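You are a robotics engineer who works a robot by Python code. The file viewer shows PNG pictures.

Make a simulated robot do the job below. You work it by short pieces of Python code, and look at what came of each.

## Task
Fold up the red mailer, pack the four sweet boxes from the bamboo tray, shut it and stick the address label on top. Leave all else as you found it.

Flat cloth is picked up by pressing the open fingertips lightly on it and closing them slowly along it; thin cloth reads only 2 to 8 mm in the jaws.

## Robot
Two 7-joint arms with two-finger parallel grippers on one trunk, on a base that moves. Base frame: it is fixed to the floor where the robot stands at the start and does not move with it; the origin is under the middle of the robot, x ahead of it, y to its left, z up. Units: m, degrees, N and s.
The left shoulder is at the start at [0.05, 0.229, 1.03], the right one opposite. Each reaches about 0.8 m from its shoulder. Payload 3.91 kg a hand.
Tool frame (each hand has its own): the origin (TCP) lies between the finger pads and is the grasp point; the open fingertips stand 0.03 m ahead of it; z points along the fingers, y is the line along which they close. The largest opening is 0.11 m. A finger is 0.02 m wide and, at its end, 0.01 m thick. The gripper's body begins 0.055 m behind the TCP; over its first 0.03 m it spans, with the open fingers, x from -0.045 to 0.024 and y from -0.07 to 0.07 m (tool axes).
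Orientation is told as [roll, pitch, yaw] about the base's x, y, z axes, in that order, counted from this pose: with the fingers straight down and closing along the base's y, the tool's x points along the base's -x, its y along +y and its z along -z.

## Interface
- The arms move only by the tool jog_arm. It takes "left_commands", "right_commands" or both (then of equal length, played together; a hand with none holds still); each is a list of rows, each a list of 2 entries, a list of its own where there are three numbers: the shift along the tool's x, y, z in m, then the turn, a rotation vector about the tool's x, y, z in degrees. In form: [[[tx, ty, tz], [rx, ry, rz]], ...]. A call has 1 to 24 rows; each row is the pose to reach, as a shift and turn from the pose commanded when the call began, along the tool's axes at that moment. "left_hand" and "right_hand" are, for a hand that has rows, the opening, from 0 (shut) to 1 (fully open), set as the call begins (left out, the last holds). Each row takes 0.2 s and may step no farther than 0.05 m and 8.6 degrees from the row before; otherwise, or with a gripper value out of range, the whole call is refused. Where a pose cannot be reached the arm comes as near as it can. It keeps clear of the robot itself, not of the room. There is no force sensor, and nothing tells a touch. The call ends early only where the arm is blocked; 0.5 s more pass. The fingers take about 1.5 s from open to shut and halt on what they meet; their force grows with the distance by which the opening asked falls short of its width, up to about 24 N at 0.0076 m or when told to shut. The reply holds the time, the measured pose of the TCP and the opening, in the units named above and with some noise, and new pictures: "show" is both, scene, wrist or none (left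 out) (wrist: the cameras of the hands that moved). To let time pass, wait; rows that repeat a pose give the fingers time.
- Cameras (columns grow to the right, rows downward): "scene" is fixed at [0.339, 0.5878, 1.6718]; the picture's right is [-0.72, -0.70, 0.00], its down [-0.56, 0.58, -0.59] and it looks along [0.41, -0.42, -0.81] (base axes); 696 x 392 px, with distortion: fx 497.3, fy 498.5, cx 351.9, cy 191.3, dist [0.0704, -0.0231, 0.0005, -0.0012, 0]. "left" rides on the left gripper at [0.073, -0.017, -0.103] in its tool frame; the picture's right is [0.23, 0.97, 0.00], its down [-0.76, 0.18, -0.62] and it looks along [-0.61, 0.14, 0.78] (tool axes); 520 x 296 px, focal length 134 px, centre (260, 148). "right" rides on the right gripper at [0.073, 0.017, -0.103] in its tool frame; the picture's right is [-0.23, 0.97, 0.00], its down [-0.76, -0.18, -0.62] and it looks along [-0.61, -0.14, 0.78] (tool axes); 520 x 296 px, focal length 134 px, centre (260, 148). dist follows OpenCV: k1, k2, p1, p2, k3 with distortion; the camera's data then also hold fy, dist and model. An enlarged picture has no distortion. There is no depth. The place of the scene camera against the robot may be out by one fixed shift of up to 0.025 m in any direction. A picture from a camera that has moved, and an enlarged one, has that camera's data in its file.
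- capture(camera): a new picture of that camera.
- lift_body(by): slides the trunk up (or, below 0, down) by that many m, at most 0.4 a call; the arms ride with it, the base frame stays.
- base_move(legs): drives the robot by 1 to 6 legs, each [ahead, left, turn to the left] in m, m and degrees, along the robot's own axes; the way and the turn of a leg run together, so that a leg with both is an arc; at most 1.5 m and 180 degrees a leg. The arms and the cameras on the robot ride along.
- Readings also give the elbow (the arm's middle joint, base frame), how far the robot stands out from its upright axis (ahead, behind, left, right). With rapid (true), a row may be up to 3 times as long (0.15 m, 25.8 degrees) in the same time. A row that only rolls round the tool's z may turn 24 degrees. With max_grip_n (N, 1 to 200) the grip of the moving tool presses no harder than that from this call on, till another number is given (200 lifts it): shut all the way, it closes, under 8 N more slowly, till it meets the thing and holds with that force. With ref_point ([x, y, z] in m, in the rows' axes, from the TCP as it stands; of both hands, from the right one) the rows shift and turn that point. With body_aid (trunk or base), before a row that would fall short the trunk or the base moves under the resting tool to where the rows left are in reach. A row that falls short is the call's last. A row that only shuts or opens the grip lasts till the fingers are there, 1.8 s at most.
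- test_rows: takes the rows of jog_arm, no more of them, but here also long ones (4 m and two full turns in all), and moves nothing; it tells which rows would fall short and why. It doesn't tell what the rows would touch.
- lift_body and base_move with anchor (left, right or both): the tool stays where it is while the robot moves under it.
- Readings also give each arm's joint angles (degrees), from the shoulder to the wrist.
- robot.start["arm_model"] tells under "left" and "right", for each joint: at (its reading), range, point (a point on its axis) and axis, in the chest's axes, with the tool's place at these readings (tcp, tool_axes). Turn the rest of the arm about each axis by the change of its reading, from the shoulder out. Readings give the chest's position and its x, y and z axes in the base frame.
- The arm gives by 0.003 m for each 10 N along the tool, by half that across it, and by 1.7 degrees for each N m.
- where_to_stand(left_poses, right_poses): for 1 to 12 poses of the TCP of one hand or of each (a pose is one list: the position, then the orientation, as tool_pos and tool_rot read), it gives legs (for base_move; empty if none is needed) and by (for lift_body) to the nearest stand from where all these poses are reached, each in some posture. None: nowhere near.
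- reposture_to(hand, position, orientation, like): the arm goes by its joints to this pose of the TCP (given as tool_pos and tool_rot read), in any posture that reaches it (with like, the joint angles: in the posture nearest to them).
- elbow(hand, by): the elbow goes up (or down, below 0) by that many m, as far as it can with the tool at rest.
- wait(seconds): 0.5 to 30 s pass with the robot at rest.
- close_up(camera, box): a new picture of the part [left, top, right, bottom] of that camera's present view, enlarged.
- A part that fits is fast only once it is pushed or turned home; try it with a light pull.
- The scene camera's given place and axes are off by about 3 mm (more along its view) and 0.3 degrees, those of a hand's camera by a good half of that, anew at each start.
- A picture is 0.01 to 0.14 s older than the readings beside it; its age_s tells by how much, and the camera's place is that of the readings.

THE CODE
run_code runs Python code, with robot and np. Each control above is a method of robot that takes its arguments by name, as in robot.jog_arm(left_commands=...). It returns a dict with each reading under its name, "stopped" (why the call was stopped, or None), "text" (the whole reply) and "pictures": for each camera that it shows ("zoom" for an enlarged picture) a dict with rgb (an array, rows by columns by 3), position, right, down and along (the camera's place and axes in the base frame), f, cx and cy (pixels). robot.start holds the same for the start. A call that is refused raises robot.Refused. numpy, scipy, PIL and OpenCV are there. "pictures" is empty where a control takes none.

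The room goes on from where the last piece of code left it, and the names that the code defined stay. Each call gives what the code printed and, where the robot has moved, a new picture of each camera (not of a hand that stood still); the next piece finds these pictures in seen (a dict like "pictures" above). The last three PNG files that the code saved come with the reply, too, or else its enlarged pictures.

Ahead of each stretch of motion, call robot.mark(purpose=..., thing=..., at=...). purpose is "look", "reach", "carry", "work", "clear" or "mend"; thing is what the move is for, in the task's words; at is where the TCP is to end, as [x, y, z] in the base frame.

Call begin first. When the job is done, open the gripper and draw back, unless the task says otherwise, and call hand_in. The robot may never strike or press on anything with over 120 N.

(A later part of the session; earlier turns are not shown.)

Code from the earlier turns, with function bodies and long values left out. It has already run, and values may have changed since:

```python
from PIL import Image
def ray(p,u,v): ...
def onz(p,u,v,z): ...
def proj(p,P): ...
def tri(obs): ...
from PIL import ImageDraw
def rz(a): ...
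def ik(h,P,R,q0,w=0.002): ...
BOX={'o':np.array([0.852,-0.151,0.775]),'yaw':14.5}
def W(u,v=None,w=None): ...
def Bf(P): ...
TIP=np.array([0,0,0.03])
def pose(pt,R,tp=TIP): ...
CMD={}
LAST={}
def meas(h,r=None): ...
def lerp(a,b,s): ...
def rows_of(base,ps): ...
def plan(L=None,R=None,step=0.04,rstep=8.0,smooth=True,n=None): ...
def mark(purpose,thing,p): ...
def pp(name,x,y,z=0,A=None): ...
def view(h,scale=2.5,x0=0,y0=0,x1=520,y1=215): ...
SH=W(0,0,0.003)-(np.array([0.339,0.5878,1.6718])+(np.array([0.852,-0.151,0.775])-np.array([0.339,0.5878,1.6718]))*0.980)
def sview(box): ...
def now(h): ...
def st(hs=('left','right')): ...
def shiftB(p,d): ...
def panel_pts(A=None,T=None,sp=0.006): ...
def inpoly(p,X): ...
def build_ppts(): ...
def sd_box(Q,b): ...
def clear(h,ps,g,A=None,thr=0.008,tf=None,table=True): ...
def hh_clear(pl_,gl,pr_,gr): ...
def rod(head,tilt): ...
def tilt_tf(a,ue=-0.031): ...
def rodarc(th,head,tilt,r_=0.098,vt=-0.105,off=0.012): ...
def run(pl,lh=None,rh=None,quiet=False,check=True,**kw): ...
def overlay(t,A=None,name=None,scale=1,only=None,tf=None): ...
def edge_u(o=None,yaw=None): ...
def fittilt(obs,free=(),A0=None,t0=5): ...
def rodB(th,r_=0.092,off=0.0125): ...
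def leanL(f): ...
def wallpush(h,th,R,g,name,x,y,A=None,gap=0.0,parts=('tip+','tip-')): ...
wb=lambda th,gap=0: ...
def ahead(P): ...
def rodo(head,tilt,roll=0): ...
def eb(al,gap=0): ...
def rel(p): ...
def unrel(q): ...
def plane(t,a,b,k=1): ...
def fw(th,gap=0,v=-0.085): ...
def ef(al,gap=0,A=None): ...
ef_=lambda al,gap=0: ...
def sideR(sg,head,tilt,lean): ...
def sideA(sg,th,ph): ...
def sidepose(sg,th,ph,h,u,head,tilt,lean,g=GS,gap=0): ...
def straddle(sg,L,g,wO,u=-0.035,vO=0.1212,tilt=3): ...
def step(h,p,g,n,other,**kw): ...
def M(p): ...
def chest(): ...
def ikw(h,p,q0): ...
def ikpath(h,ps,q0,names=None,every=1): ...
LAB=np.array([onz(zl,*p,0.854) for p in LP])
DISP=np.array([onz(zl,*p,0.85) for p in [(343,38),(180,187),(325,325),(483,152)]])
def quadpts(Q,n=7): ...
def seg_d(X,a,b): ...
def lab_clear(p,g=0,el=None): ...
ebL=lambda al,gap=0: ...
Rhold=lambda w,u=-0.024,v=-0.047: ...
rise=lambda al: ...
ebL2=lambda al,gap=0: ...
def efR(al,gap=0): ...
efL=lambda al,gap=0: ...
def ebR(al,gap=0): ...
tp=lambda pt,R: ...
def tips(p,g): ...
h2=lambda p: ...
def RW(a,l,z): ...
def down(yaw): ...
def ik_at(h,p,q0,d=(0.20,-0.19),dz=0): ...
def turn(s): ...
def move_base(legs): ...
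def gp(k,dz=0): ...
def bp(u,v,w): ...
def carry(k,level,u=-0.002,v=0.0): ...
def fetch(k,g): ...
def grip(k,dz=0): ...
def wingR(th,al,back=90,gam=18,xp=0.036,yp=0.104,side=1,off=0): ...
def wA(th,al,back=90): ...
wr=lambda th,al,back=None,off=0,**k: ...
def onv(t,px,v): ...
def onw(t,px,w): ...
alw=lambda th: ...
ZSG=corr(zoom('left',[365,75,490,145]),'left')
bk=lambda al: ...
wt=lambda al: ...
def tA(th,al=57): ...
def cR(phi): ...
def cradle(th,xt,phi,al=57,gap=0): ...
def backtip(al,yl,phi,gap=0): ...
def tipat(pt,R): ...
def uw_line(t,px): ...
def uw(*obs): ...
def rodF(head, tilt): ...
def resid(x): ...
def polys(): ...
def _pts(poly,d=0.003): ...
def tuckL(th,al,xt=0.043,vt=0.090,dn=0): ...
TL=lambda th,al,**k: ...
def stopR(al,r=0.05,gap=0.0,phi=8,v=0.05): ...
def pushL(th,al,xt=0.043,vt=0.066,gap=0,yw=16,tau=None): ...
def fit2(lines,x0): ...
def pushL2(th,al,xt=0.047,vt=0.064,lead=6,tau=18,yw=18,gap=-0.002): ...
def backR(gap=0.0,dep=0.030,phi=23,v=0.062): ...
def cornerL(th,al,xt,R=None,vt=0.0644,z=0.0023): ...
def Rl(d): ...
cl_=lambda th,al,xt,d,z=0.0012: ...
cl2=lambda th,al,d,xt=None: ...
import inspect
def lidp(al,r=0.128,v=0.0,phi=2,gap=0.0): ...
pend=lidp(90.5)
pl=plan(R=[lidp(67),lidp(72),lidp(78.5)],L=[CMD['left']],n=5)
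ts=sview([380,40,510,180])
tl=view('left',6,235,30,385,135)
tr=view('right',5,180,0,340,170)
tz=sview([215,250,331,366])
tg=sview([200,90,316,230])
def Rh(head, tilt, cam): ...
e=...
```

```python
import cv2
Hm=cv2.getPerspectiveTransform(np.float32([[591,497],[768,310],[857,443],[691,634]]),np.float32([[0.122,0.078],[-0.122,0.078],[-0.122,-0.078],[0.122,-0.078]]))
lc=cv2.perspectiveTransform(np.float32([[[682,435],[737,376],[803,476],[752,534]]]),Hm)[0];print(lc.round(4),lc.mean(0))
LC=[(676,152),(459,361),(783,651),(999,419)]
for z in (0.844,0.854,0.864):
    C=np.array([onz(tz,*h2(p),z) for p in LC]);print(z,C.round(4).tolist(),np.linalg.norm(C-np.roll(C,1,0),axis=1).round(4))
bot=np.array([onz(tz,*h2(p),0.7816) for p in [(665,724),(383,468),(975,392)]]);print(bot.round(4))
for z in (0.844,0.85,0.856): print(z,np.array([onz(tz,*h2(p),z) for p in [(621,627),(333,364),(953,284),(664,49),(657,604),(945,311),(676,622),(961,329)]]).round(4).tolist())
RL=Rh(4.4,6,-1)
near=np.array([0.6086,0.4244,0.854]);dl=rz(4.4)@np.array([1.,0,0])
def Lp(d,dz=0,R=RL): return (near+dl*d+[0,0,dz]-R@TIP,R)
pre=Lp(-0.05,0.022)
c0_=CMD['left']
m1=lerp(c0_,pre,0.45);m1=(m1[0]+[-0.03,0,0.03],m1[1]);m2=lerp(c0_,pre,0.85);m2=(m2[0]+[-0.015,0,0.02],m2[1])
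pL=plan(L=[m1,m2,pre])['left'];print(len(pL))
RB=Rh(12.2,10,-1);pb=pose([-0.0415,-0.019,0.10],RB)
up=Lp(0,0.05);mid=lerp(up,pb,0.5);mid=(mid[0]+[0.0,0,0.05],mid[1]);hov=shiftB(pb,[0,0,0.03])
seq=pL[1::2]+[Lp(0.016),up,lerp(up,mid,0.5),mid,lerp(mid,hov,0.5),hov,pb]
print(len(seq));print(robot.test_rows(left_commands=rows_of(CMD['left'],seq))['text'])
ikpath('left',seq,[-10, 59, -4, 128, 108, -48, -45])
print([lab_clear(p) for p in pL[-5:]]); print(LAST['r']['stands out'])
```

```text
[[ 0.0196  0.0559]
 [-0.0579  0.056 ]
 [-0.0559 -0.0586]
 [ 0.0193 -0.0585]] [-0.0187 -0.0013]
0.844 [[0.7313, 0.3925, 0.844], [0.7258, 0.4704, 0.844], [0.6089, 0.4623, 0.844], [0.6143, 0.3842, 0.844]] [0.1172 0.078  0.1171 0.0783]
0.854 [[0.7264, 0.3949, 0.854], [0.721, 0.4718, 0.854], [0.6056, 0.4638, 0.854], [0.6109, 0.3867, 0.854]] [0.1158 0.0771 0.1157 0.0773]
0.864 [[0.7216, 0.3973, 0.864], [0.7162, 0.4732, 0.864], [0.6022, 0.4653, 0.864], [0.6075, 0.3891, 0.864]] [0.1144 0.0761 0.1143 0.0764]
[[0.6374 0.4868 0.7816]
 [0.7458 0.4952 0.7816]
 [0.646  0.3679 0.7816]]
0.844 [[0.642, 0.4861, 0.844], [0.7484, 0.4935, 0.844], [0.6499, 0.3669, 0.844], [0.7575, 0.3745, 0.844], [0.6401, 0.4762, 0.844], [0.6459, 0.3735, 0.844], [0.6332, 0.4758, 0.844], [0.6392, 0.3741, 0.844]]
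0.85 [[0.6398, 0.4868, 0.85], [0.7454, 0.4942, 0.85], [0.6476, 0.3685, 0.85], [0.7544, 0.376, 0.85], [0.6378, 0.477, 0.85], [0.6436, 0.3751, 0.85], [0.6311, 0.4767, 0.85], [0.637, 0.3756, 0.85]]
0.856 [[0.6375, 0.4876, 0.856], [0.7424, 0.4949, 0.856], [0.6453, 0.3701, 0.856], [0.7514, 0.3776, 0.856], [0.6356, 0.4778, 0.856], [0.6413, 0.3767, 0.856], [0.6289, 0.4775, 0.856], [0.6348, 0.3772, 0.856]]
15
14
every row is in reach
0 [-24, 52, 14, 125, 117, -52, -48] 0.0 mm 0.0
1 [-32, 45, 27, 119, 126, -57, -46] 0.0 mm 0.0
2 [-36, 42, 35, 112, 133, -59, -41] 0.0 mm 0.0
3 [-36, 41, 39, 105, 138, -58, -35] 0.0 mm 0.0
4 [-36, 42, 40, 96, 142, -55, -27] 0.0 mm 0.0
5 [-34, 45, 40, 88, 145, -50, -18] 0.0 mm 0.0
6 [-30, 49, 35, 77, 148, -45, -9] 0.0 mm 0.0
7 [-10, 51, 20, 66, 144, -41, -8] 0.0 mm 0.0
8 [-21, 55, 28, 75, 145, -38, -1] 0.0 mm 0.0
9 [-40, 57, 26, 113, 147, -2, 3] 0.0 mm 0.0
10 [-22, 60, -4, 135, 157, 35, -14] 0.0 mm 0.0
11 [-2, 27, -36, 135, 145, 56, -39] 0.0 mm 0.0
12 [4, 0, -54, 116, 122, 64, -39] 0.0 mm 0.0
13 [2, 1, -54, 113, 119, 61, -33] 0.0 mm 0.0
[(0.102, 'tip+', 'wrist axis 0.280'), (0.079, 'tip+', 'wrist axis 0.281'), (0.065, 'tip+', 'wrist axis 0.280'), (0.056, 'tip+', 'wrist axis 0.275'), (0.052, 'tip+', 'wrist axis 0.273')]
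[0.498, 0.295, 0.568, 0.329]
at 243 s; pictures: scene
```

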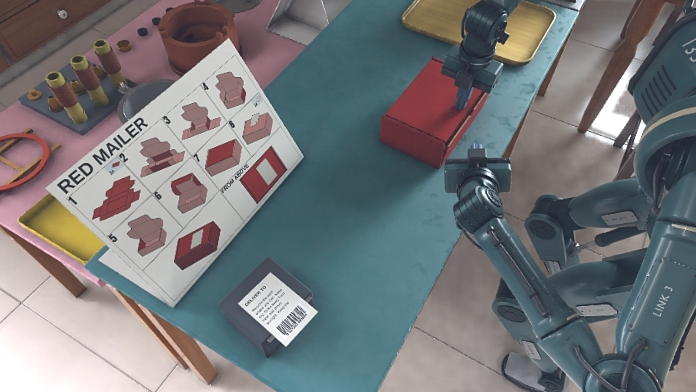

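```python
tr=view('right',3,300,0,520,296);
im=Image.fromarray(tr['rgb']);d=ImageDraw.Draw(im)
for P,n in (([0.339,0.588,0.0],'under cam'),([0.339,0.588,0.8],'0.8'),([0.40,0.41,0.88],'wrist'),([0.22,0.22,0.97],'elbow'),([0.40,0.41,0.0],'wrist0')):
    q=proj(tr,np.array(P));print(n,q);d.ellipse([q[0]-4,q[1]-4,q[0]+4,q[1]+4],outline=(255,0,0));d.text((q[0]+6,q[1]),n,fill=(255,0,0))
im.save('a.png')
tl=view('left',2,0,0,520,296);im=Image.fromarray(tl['rgb']);im.save('b.png')
print(LAST['r']['left_elbow'])
```

```text
under cam [ 16.2386 451.1134]
0.8 [127.7365 764.9249]
wrist [159.6405 805.2384]
elbow [584.0437 923.9362]
wrist0 [  6.9222 404.1979]
[0.2169, 0.208, 0.9732]
at 243 s; pictures: a.png, b.png
```

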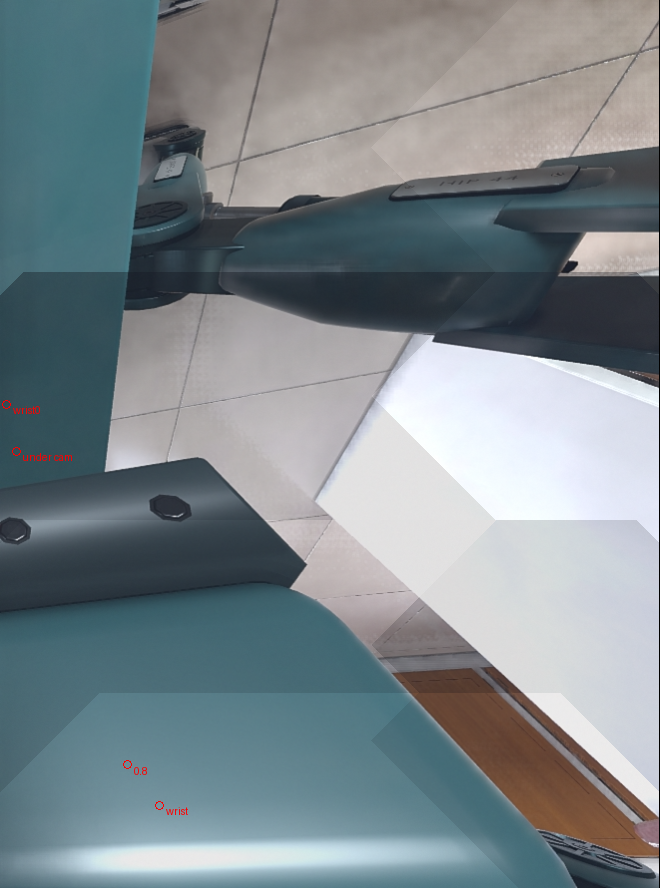

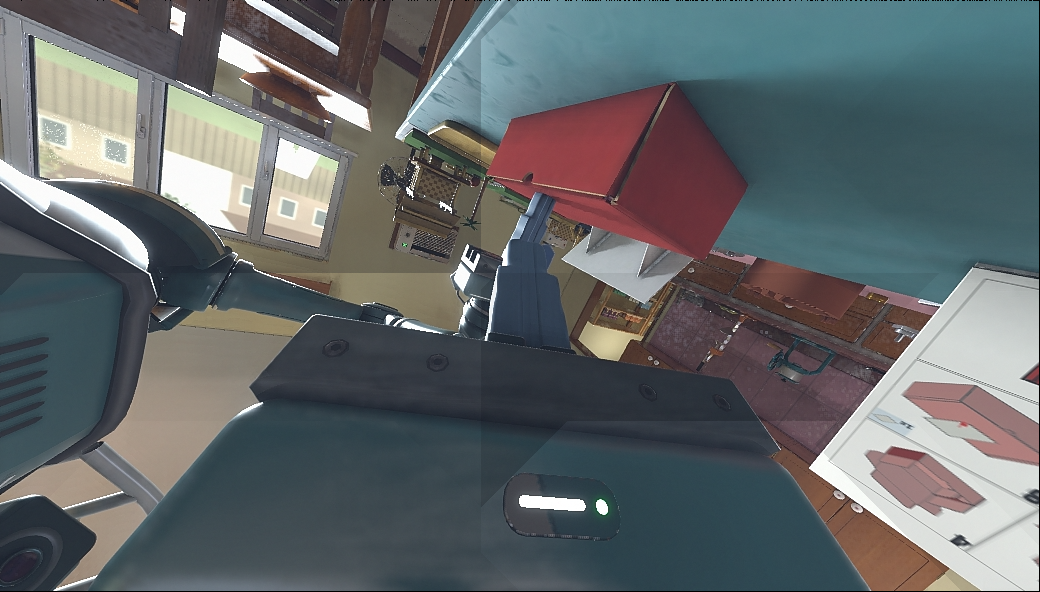

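```python
print([onz(tr,*p,0.0).round(2) for p in [(317,498),(415,336),(395,672)]])
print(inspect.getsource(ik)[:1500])
```

```text
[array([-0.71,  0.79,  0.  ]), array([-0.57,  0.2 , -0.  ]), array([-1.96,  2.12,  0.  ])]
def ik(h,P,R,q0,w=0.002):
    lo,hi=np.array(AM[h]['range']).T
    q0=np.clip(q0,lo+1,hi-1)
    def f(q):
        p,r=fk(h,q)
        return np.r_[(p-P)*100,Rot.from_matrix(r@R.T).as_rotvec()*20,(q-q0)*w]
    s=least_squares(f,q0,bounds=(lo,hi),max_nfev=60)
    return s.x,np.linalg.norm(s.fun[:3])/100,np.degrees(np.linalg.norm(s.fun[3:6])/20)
at 243 s; pictures: none, as the robot has not moved
```

```python
seat=shiftB(CMD['right'],[0,0,-0.0035])
mark('work','lid',seat)
run(plan(R=[seat],L=[CMD['left']],n=2))
rh1=shiftB(seat,[0.003,0,0.03]);rhov=pose([0.04,-0.025,0.165],cR(8))
pR=plan(R=[rh1,rhov],n=7)['right']
pl={'left':pL,'right':pR+[pR[-1]]*(len(pL)-len(pR))}
mark('reach','address label',pre)
run(pl,lh=0.03)
st()
tl=view('left',4,130,20,400,190); Image.fromarray(tl['rgb']).save('a.png')
ts=sview([380,40,510,180]); overlay(ts,tA(90,90),'b.png',only=['lid','front','back'])
tr=view('right',2.5); overlay(tr,tA(90,90),'c.png',only=['lid','front','back'])
```

```text
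t 243.5
left tip [-0.1399  0.1426  0.1352] err(mm) [ 0.9 -0.7 -0.8] rot err 0.2 gap 0.0 q [-10, 59, -4, 128, 108, -48, -45]
right tip [-0.0508 -0.0019  0.078 ] err(mm) [ 0.8 -1.9  1.7] rot err 0.3 gap 0.0003 q [104, 10, -117, 92, 102, -65, -11]
t 247.1
left tip [-0.0926  0.6121  0.0931] err(mm) [ 2.3 -1.3 -1.3] rot err 0.3 gap 0.03 q [-24, 47, 36, 74, 140, -46, -3]
right tip [ 0.0427 -0.0258  0.1654] err(mm) [ 2.7 -0.9  0.4] rot err 0.2 gap 0.0003 q [110, 12, -114, 79, 106, -72, -26]
left settled tip [-0.0938  0.6139  0.0938] err(mm) [ 1.1  0.5 -0.6] rot [ 0.1 -0.  -0.2]
right settled tip [ 0.0409 -0.0263  0.1658] err(mm) [ 0.9 -1.3  0.8] rot [ 0.1 -0.  -0. ]
at 247 s; pictures: scene, right, left, a.png, b.png, c.png
```

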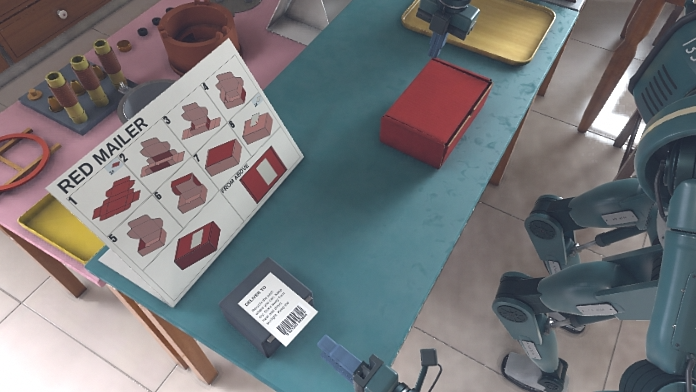

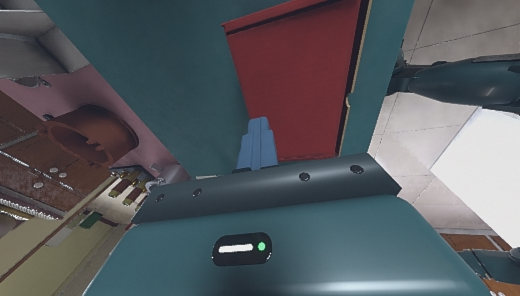

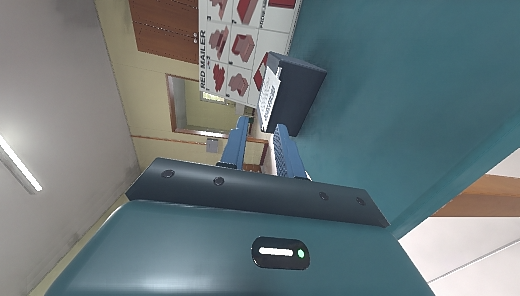

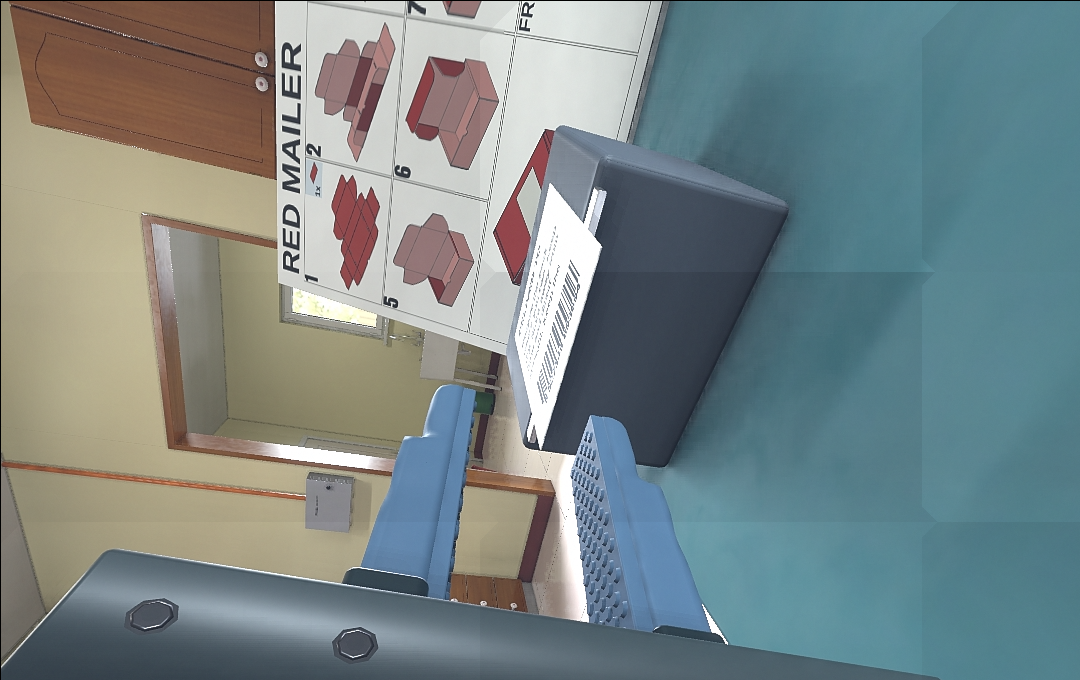

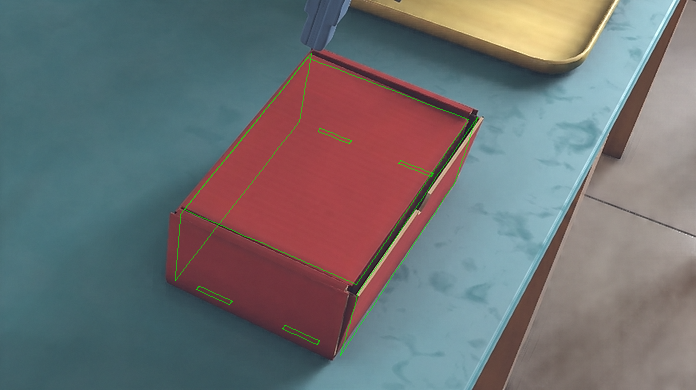

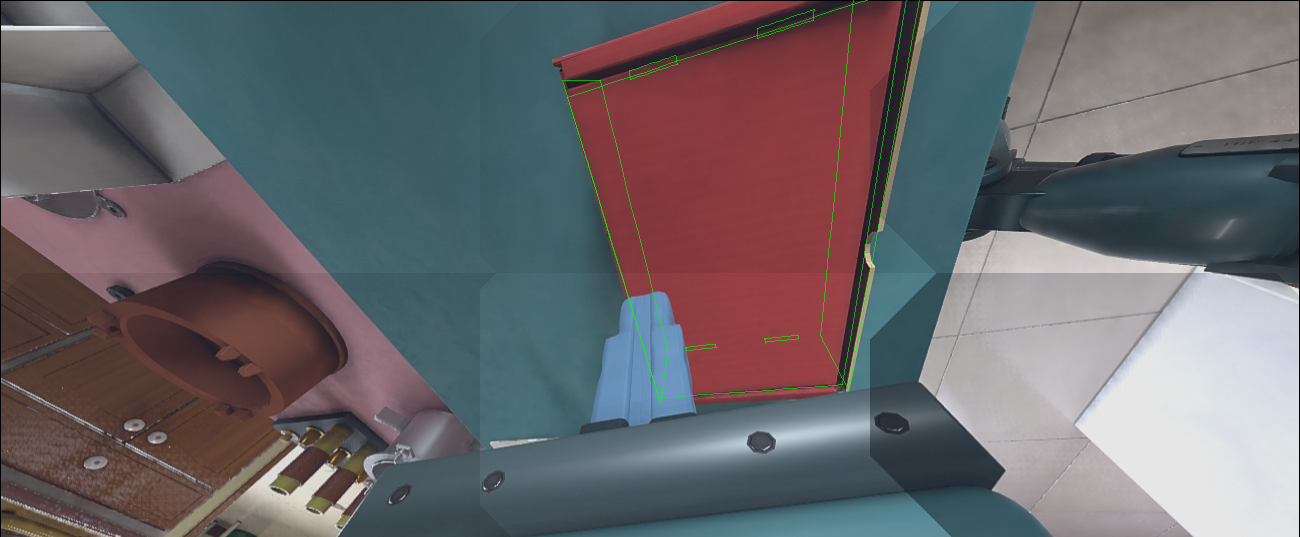

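```python
tl6=view('left',6,245,45,335,145); Image.fromarray(tl6['rgb']).resize((1080,1200),Image.BICUBIC).save('a.png')
for n,a,b in (('farR',(553,184),LC[0]),('farL',(513,338),LC[1]),('nearL',(540,449),LC[2]),('nearR',(602,246),LC[3]),('barR',(606,190),(961,329)),('footR',(788,208),(975,392)),('footL',(668,466),(665,724))):
    X,r_=tri([(tl,*a),(tz,*h2(b))]);print(n,X.round(4),np.round(r_,4))
print(tl['position'],meas('left')[0],CMD['left'][0])
```

```text
farR [0.7272 0.3937 0.8532] [0.001 0.001]
farL [0.7211 0.4708 0.8554] [0.0013 0.0013]
nearL [0.6068 0.4624 0.8544] [0.0019 0.0019]
nearR [0.6114 0.3852 0.8546] [0.0017 0.0017]
barR [0.6369 0.3747 0.8519] [0.0014 0.0014]
footR [0.6465 0.3669 0.7813] [0.0009 0.0009]
footL [0.6402 0.4852 0.7772] [0.0017 0.0017]
[0.4366 0.3374 0.9073] [0.5315 0.4175 0.8778] [0.529  0.4183 0.8791]
at 247 s; pictures: a.png
```

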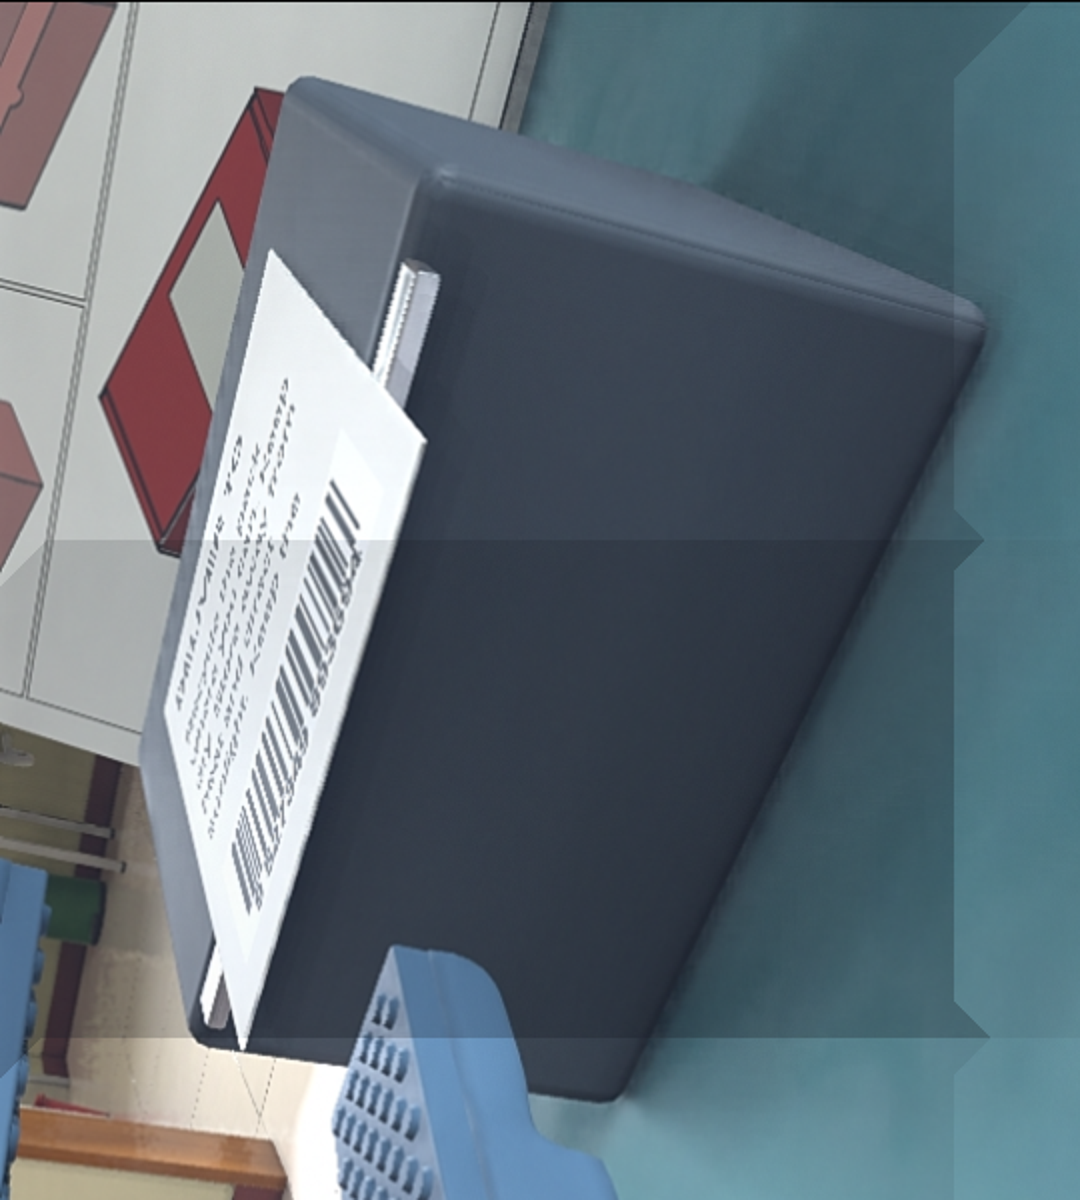

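```python
near=np.array([0.6088,0.4232,0.8540]);dl=rz(4.1)@np.array([1.,0,0]);RL=Rh(4.1,5,-1)
def Lp(d,dz=0,R=None):
    R=RL if R is None else R
    return (near+dl*d+[0,0,dz]-R@TIP,R)
g=Lp(0.0175,0.0)
print(clear('left',g,0.03,thr=0.02))
mark('reach','address label',g)
run(plan(L=[Lp(-0.022,0.004),g],R=[CMD['right']],n=5))
st()
tl=view('left',5,190,50,350,180); Image.fromarray(tl['rgb']).save('a.png')
tz2=sview([215,262,381,392]);Image.fromarray(tz2['rgb']).resize((1392,780),Image.BICUBIC).save('b.png')
```

```text
[('table', 'body', 10.1)]
t 248.6
left tip [-0.0271  0.6027  0.0721] err(mm) [ 1.  -0.2 -0.2] rot err 0.2 gap 0.03 q [-7, 47, 23, 65, 138, -44, -6]
right tip [ 0.0428 -0.0256  0.1655] err(mm) [ 2.8 -0.7  0.5] rot err 0.2 gap 0.0003 q [110, 12, -114, 79, 106, -72, -26]
left settled tip [-0.0273  0.6038  0.0709] err(mm) [ 0.7  0.8 -1.4] rot [ 0.1  0.1 -0.1]
right settled tip [ 0.041  -0.0261  0.1659] err(mm) [ 1.  -1.1  0.9] rot [ 0.1 -0.  -0. ]
at 249 s; pictures: scene, left, a.png, b.png
```

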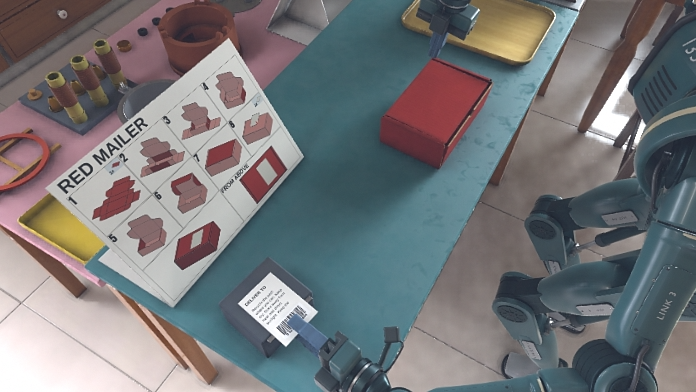

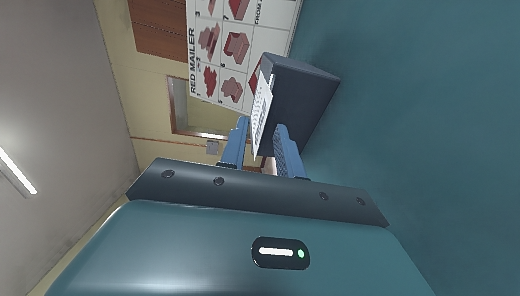

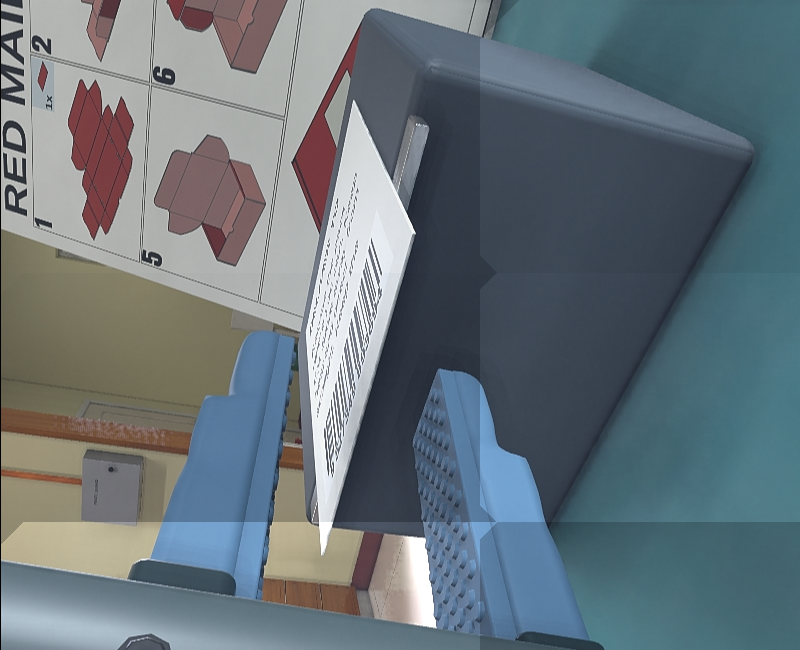

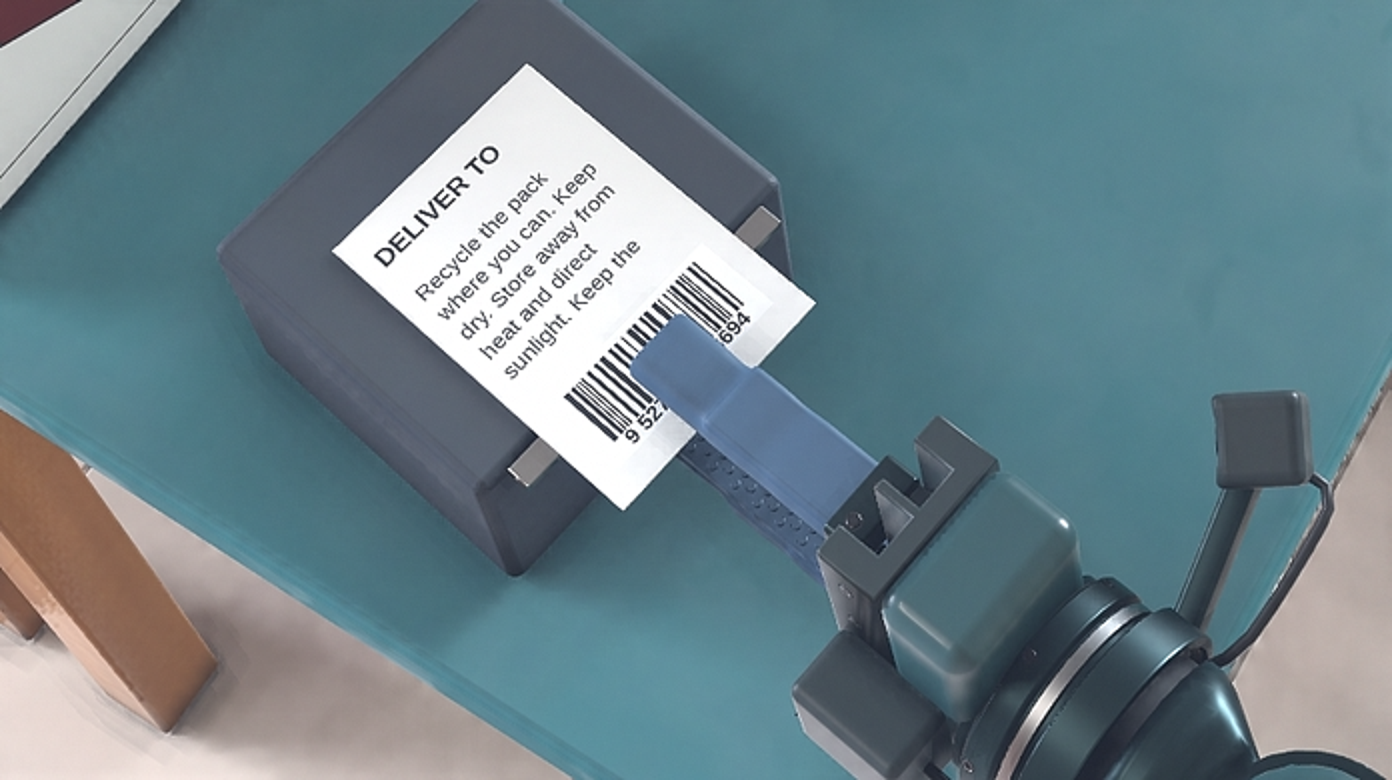

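```python
g2=Lp(0.0175,0.002)
mark('reach','address label',g2)
run(plan(L=[g2],R=[CMD['right']],n=4),lh=0.0)
up=Lp(0.008,0.034,Rh(4.1,7,-1))
mark('carry','address label',up)
run(plan(L=[Lp(0.0165,0.012),up],R=[CMD['right']],n=5))
tl=view('left',5,190,30,350,180); Image.fromarray(tl['rgb']).save('a.png')
tz2=sview([215,262,381,392]);Image.fromarray(tz2['rgb']).resize((1392,780),Image.BICUBIC).save('b.png')
```

```text
t 250.7
left tip [-0.0267  0.6024  0.0761] err(mm) [ 1.4 -0.6  1.3] rot err 0.8 gap 0.0001 q [-7, 47, 23, 65, 138, -44, -7]
right tip [ 0.043  -0.0261  0.1653] err(mm) [ 3.  -1.2  0.3] rot err 0.2 gap 0.0003 q [110, 12, -114, 78, 106, -72, -26]
t 252.1
left tip [-0.0367  0.6031  0.1052] err(mm) [ 0.8 -1.2 -1.3] rot err 0.2 gap 0.0001 q [-15, 51, 27, 73, 137, -40, 1]
right tip [ 0.0433 -0.0261  0.1653] err(mm) [ 3.3 -1.2  0.3] rot err 0.2 gap 0.0003 q [110, 12, -114, 78, 106, -72, -26]
at 252 s; pictures: scene, left, a.png, b.png
```

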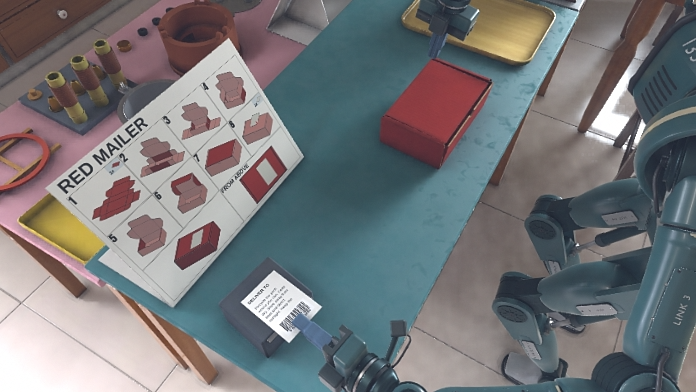

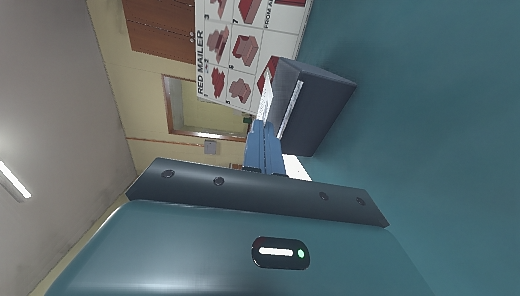

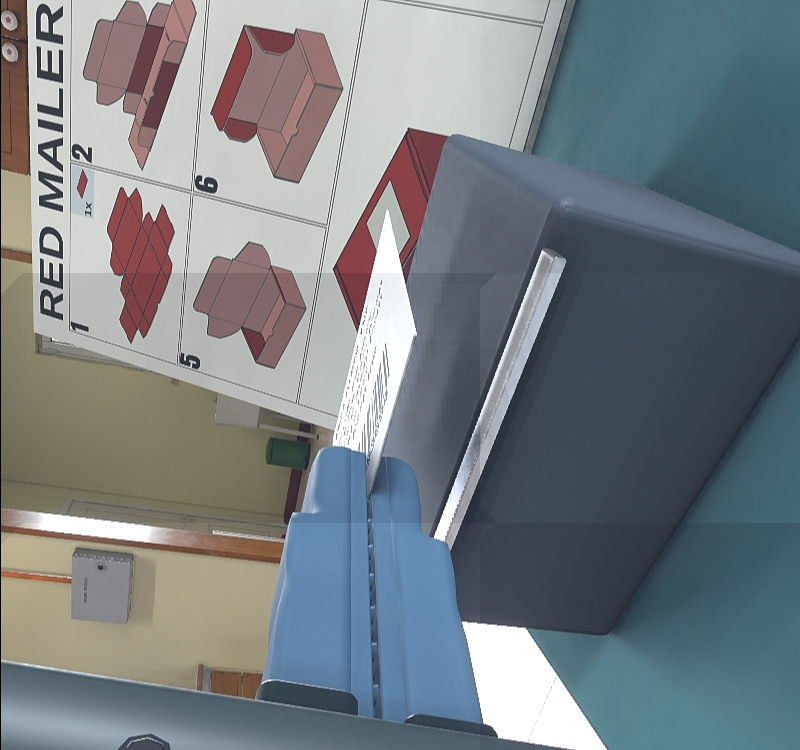

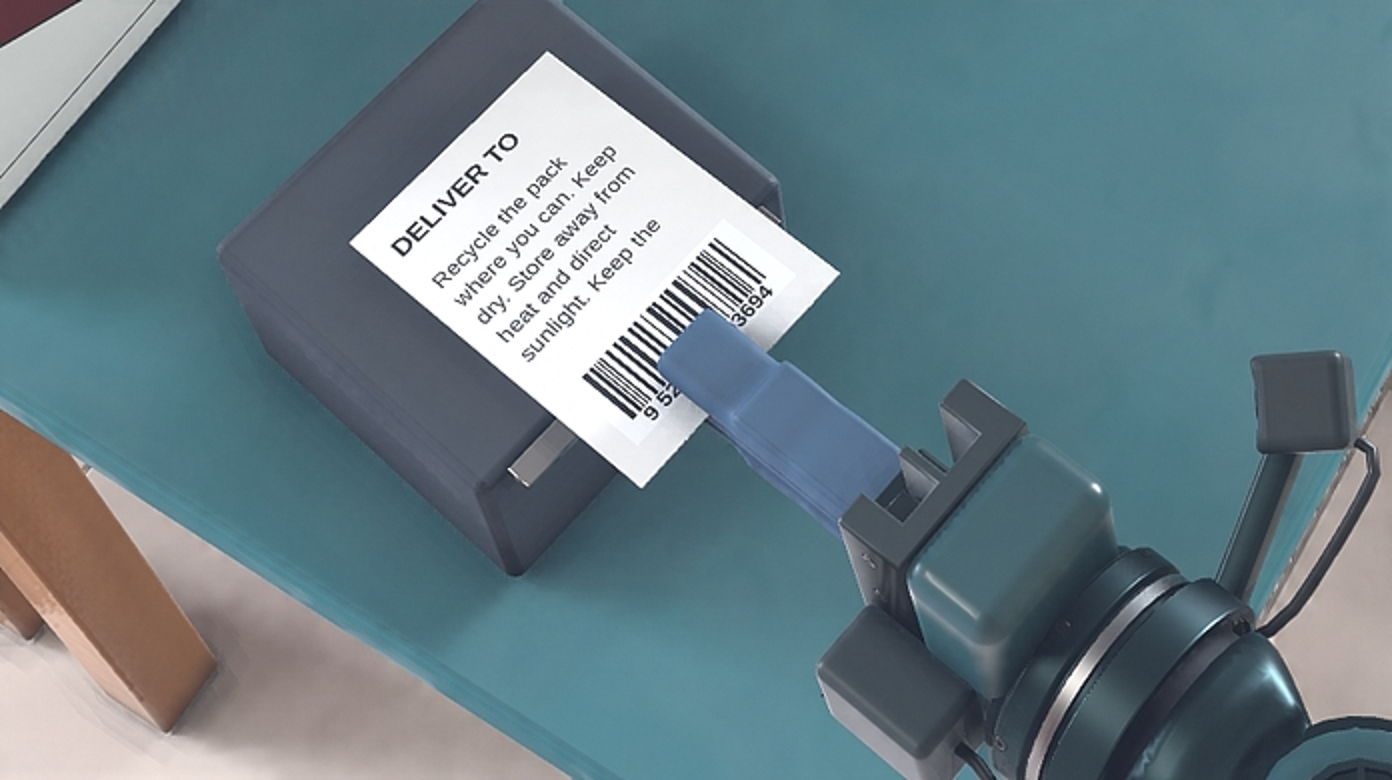

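```python
Pm,Rm=meas('left')
LC2=[(547,52),(350,242),(642,488),(840,273)]
for n,a,b in (('farR',(387,208),LC2[0]),('nearR',(416,336),LC2[3])):
    X,r_=tri([(tl,*a),(tz2,*h2(b))]);print(n,X.round(4),((X-Pm)@Rm).round(4),np.round(r_,4))
def onplane(t,px,P,n):
    o,d=ray(t,*px);return o+d*((P-o)@n)/(d@n)
LT=np.array([(onplane(tz2,h2(p),Pm,Rm[:,1])-Pm)@Rm for p in LC2]);print(LT.round(4),LT.mean(0).round(4),np.linalg.norm(LT-np.roll(LT,1,0),axis=1).round(4))
ts=sview([372,50,504,180]);Image.fromarray(ts['rgb']).resize((1392,780),Image.BICUBIC).save('a.png')
tr=view('right',4,200,0,400,180);Image.fromarray(tr['rgb']).save('b.png')
```

```text
farR [0.7158 0.3917 0.875 ] [0.0379 0.0005 0.1262] [0.0016 0.0016]
nearR [0.6016 0.3834 0.8882] [0.038  0.0009 0.011 ] [0.0014 0.0014]
[[ 0.0361  0.      0.1253]
 [-0.0404  0.      0.1254]
 [-0.0405 -0.      0.0097]
 [ 0.0364 -0.      0.0099]] [-0.0021  0.      0.0676] [0.1154 0.0765 0.1158 0.0769]
at 252 s; pictures: a.png, b.png
```

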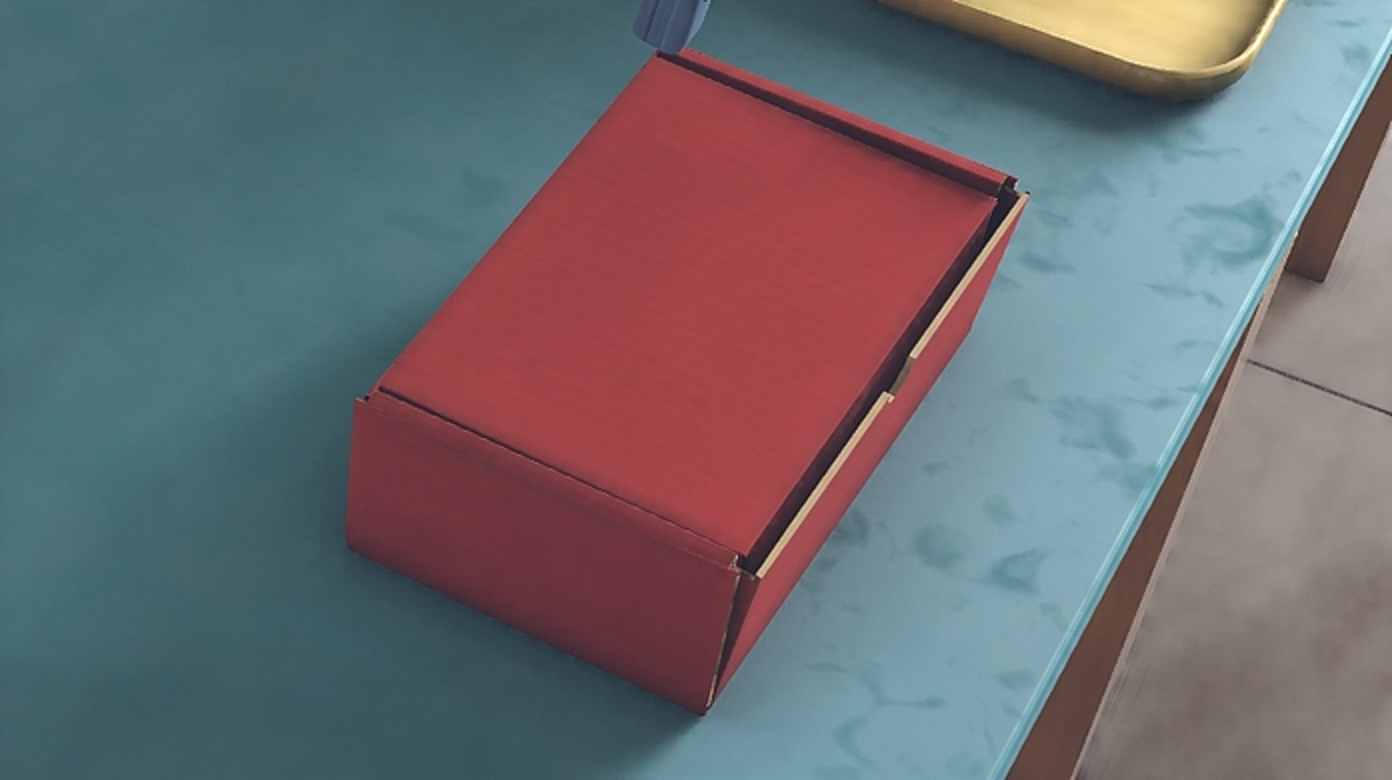

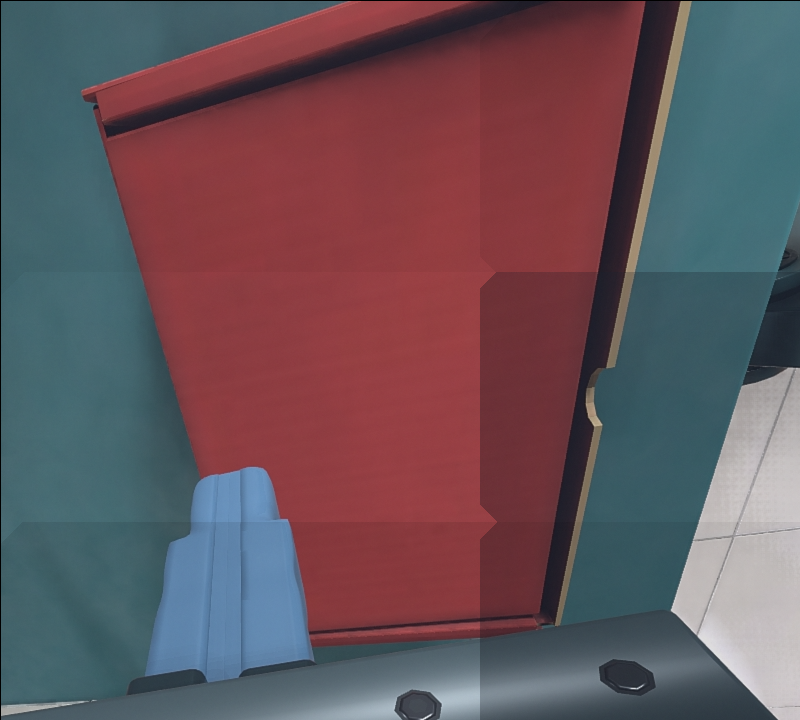

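```python
for n,a,b in (('lidBR',(107,138),(657,54)),('lidFL',(539,615),(747,555)),('notchR',(612,367),(914,356)),('notchL',(599,426),(890,397)),('fwL',(558,624),(758,576))):
    X,r_=tri([(tr,*a),(ts,*h2(b))]);print(n,Bf(X).round(4),np.round(r_,4))
for n,p,w in (('BL',(381,388),0.0807),('BR',(657,54),0.0807),('FR',(996,199),0.079),('FL',(747,555),0.079),('fwL',(757,577),0.0795),('fwR',(1027,194),0.0795),('botBL',(347,546),0),('botFL',(703,714),0),('botFR',(971,329),0)):
    print(n,onw(ts,h2(p),w).round(4))
for n,p,w in (('BR',(107,138),0.0807),('FL',(539,615),0.079),('back',(199,473),0.0807),('front',(643,5),0.079),('wall',(684,5),0.0795),('wall',(558,624),0.0795)):
    print('r',n,onw(tr,p,w).round(4))
```

```text
lidBR [ 0.075  -0.1122  0.0836] [0.0009 0.0009]
lidFL [-0.0711  0.1098  0.0775] [0.0006 0.0006]
notchR [-0.0818 -0.0116  0.0797] [0.0005 0.0005]
notchL [-0.0822  0.0112  0.0779] [0.0008 0.0008]
fwL [-0.0795  0.1169  0.0779] [0.0002 0.0002]
BL [0.0789 0.1093 0.0807]
BR [ 0.0773 -0.1158  0.0807]
FR [-0.0742 -0.1098  0.079 ]
FL [-0.072   0.1109  0.079 ]
fwL [-0.0797  0.1189  0.0795]
fwR [-0.0835 -0.1184  0.0795]
botBL [0.0834 0.1194 0.    ]
botFL [-0.0723  0.1217  0.    ]
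botFR [-0.0765 -0.1221  0.    ]
r BR [ 0.0749 -0.1125  0.0807]
r FL [-0.0699  0.1085  0.079 ]
r back [0.0786 0.0041 0.0807]
r front [-0.0728 -0.1041  0.079 ]
r wall [-0.0821 -0.1017  0.0795]
r wall [-0.0791  0.1152  0.0795]
at 252 s; pictures: none, as the robot has not moved
```

```python
BOX['o']=W(0.002,-0.001,0);BOX['yaw']=11.66
FAR=np.array([-0.001,0,0.126])
def Bp(h=0.0,tilt=9,du=0.0,dv=0.0,dyaw=0.0):
    return pose([0.0565+du,-0.019+dv,0.0807+h],Rh(BOX['yaw']+dyaw,tilt,-1),FAR)
hov=Bp(0.012)
c0_=CMD['left']
m1=lerp(c0_,hov,0.2);m1=(np.r_[m1[0][:2],0.935],m1[1]);m2=lerp(c0_,hov,0.8);m2=(np.r_[m2[0][:2],0.935],m2[1]);m3=shiftB(hov,[0,0.02,0.02])
pL=plan(L=[m1,m2,m3,hov],step=0.04)['left'];print(len(pL))
for p in pL[::2]+[hov]: print(Bf(p[0]+p[1]@FAR).round(3),clear('left',p,0,tA(90,90),thr=0.015),hh_clear(p,0,CMD['right'],0))
mark('carry','address label',hov)
run({'left':pL,'right':[CMD['right']]*len(pL)})
st()
ts=sview([372,50,504,180]);Image.fromarray(ts['rgb']).resize((1392,780),Image.BICUBIC).save('a.png')
tr=view('right',4,200,0,420,180);Image.fromarray(tr['rgb']).save('b.png')
tl=view('left',4,190,0,400,200); Image.fromarray(tl['rgb']).save('c.png')
```

```text
18
[0.05  0.573 0.102] [] (0.5122, 'cam', 'knob')
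[0.05  0.502 0.123] [] (0.4402, 'cam', 'knob')
[0.051 0.43  0.132] [] (0.3693, 'cam', 'knob')
[0.052 0.356 0.136] [] (0.3018, 'cam', 'body')
[0.053 0.283 0.136] [] (0.2335, 'cam', 'body')
[0.054 0.21  0.135] [] (0.1729, 'cam', 'body')
[0.055 0.136 0.132] [] (0.1312, 'cam', 'body')
[0.056 0.063 0.126] [] (0.0827, 'body', 'body')
[ 0.056 -0.007  0.104] [] (0.0735, 'tip-', 'tip+')
[ 0.056 -0.019  0.093] [] (0.0796, 'tip-', 'tip+')
t 256.2
left tip [-0.0375 -0.0213  0.1074] err(mm) [ 0.8 -1.3 -0.3] rot err 0.1 gap 0.0001 q [11, 6, -61, 112, 123, 68, -28]
right tip [ 0.0415 -0.0246  0.1653] err(mm) [ 3.2 -1.   0.3] rot err 0.2 gap 0.0003 q [110, 12, -114, 78, 106, -72, -26]
left settled tip [-0.039  -0.0207  0.1075] err(mm) [-0.7 -0.6 -0. ] rot [ 0.1  0.2 -0. ]
right settled tip [ 0.0394 -0.0239  0.1646] err(mm) [ 1.1 -0.3 -0.4] rot [ 0.  0. -0.]
at 256 s; pictures: scene, left, a.png, b.png, c.png
```

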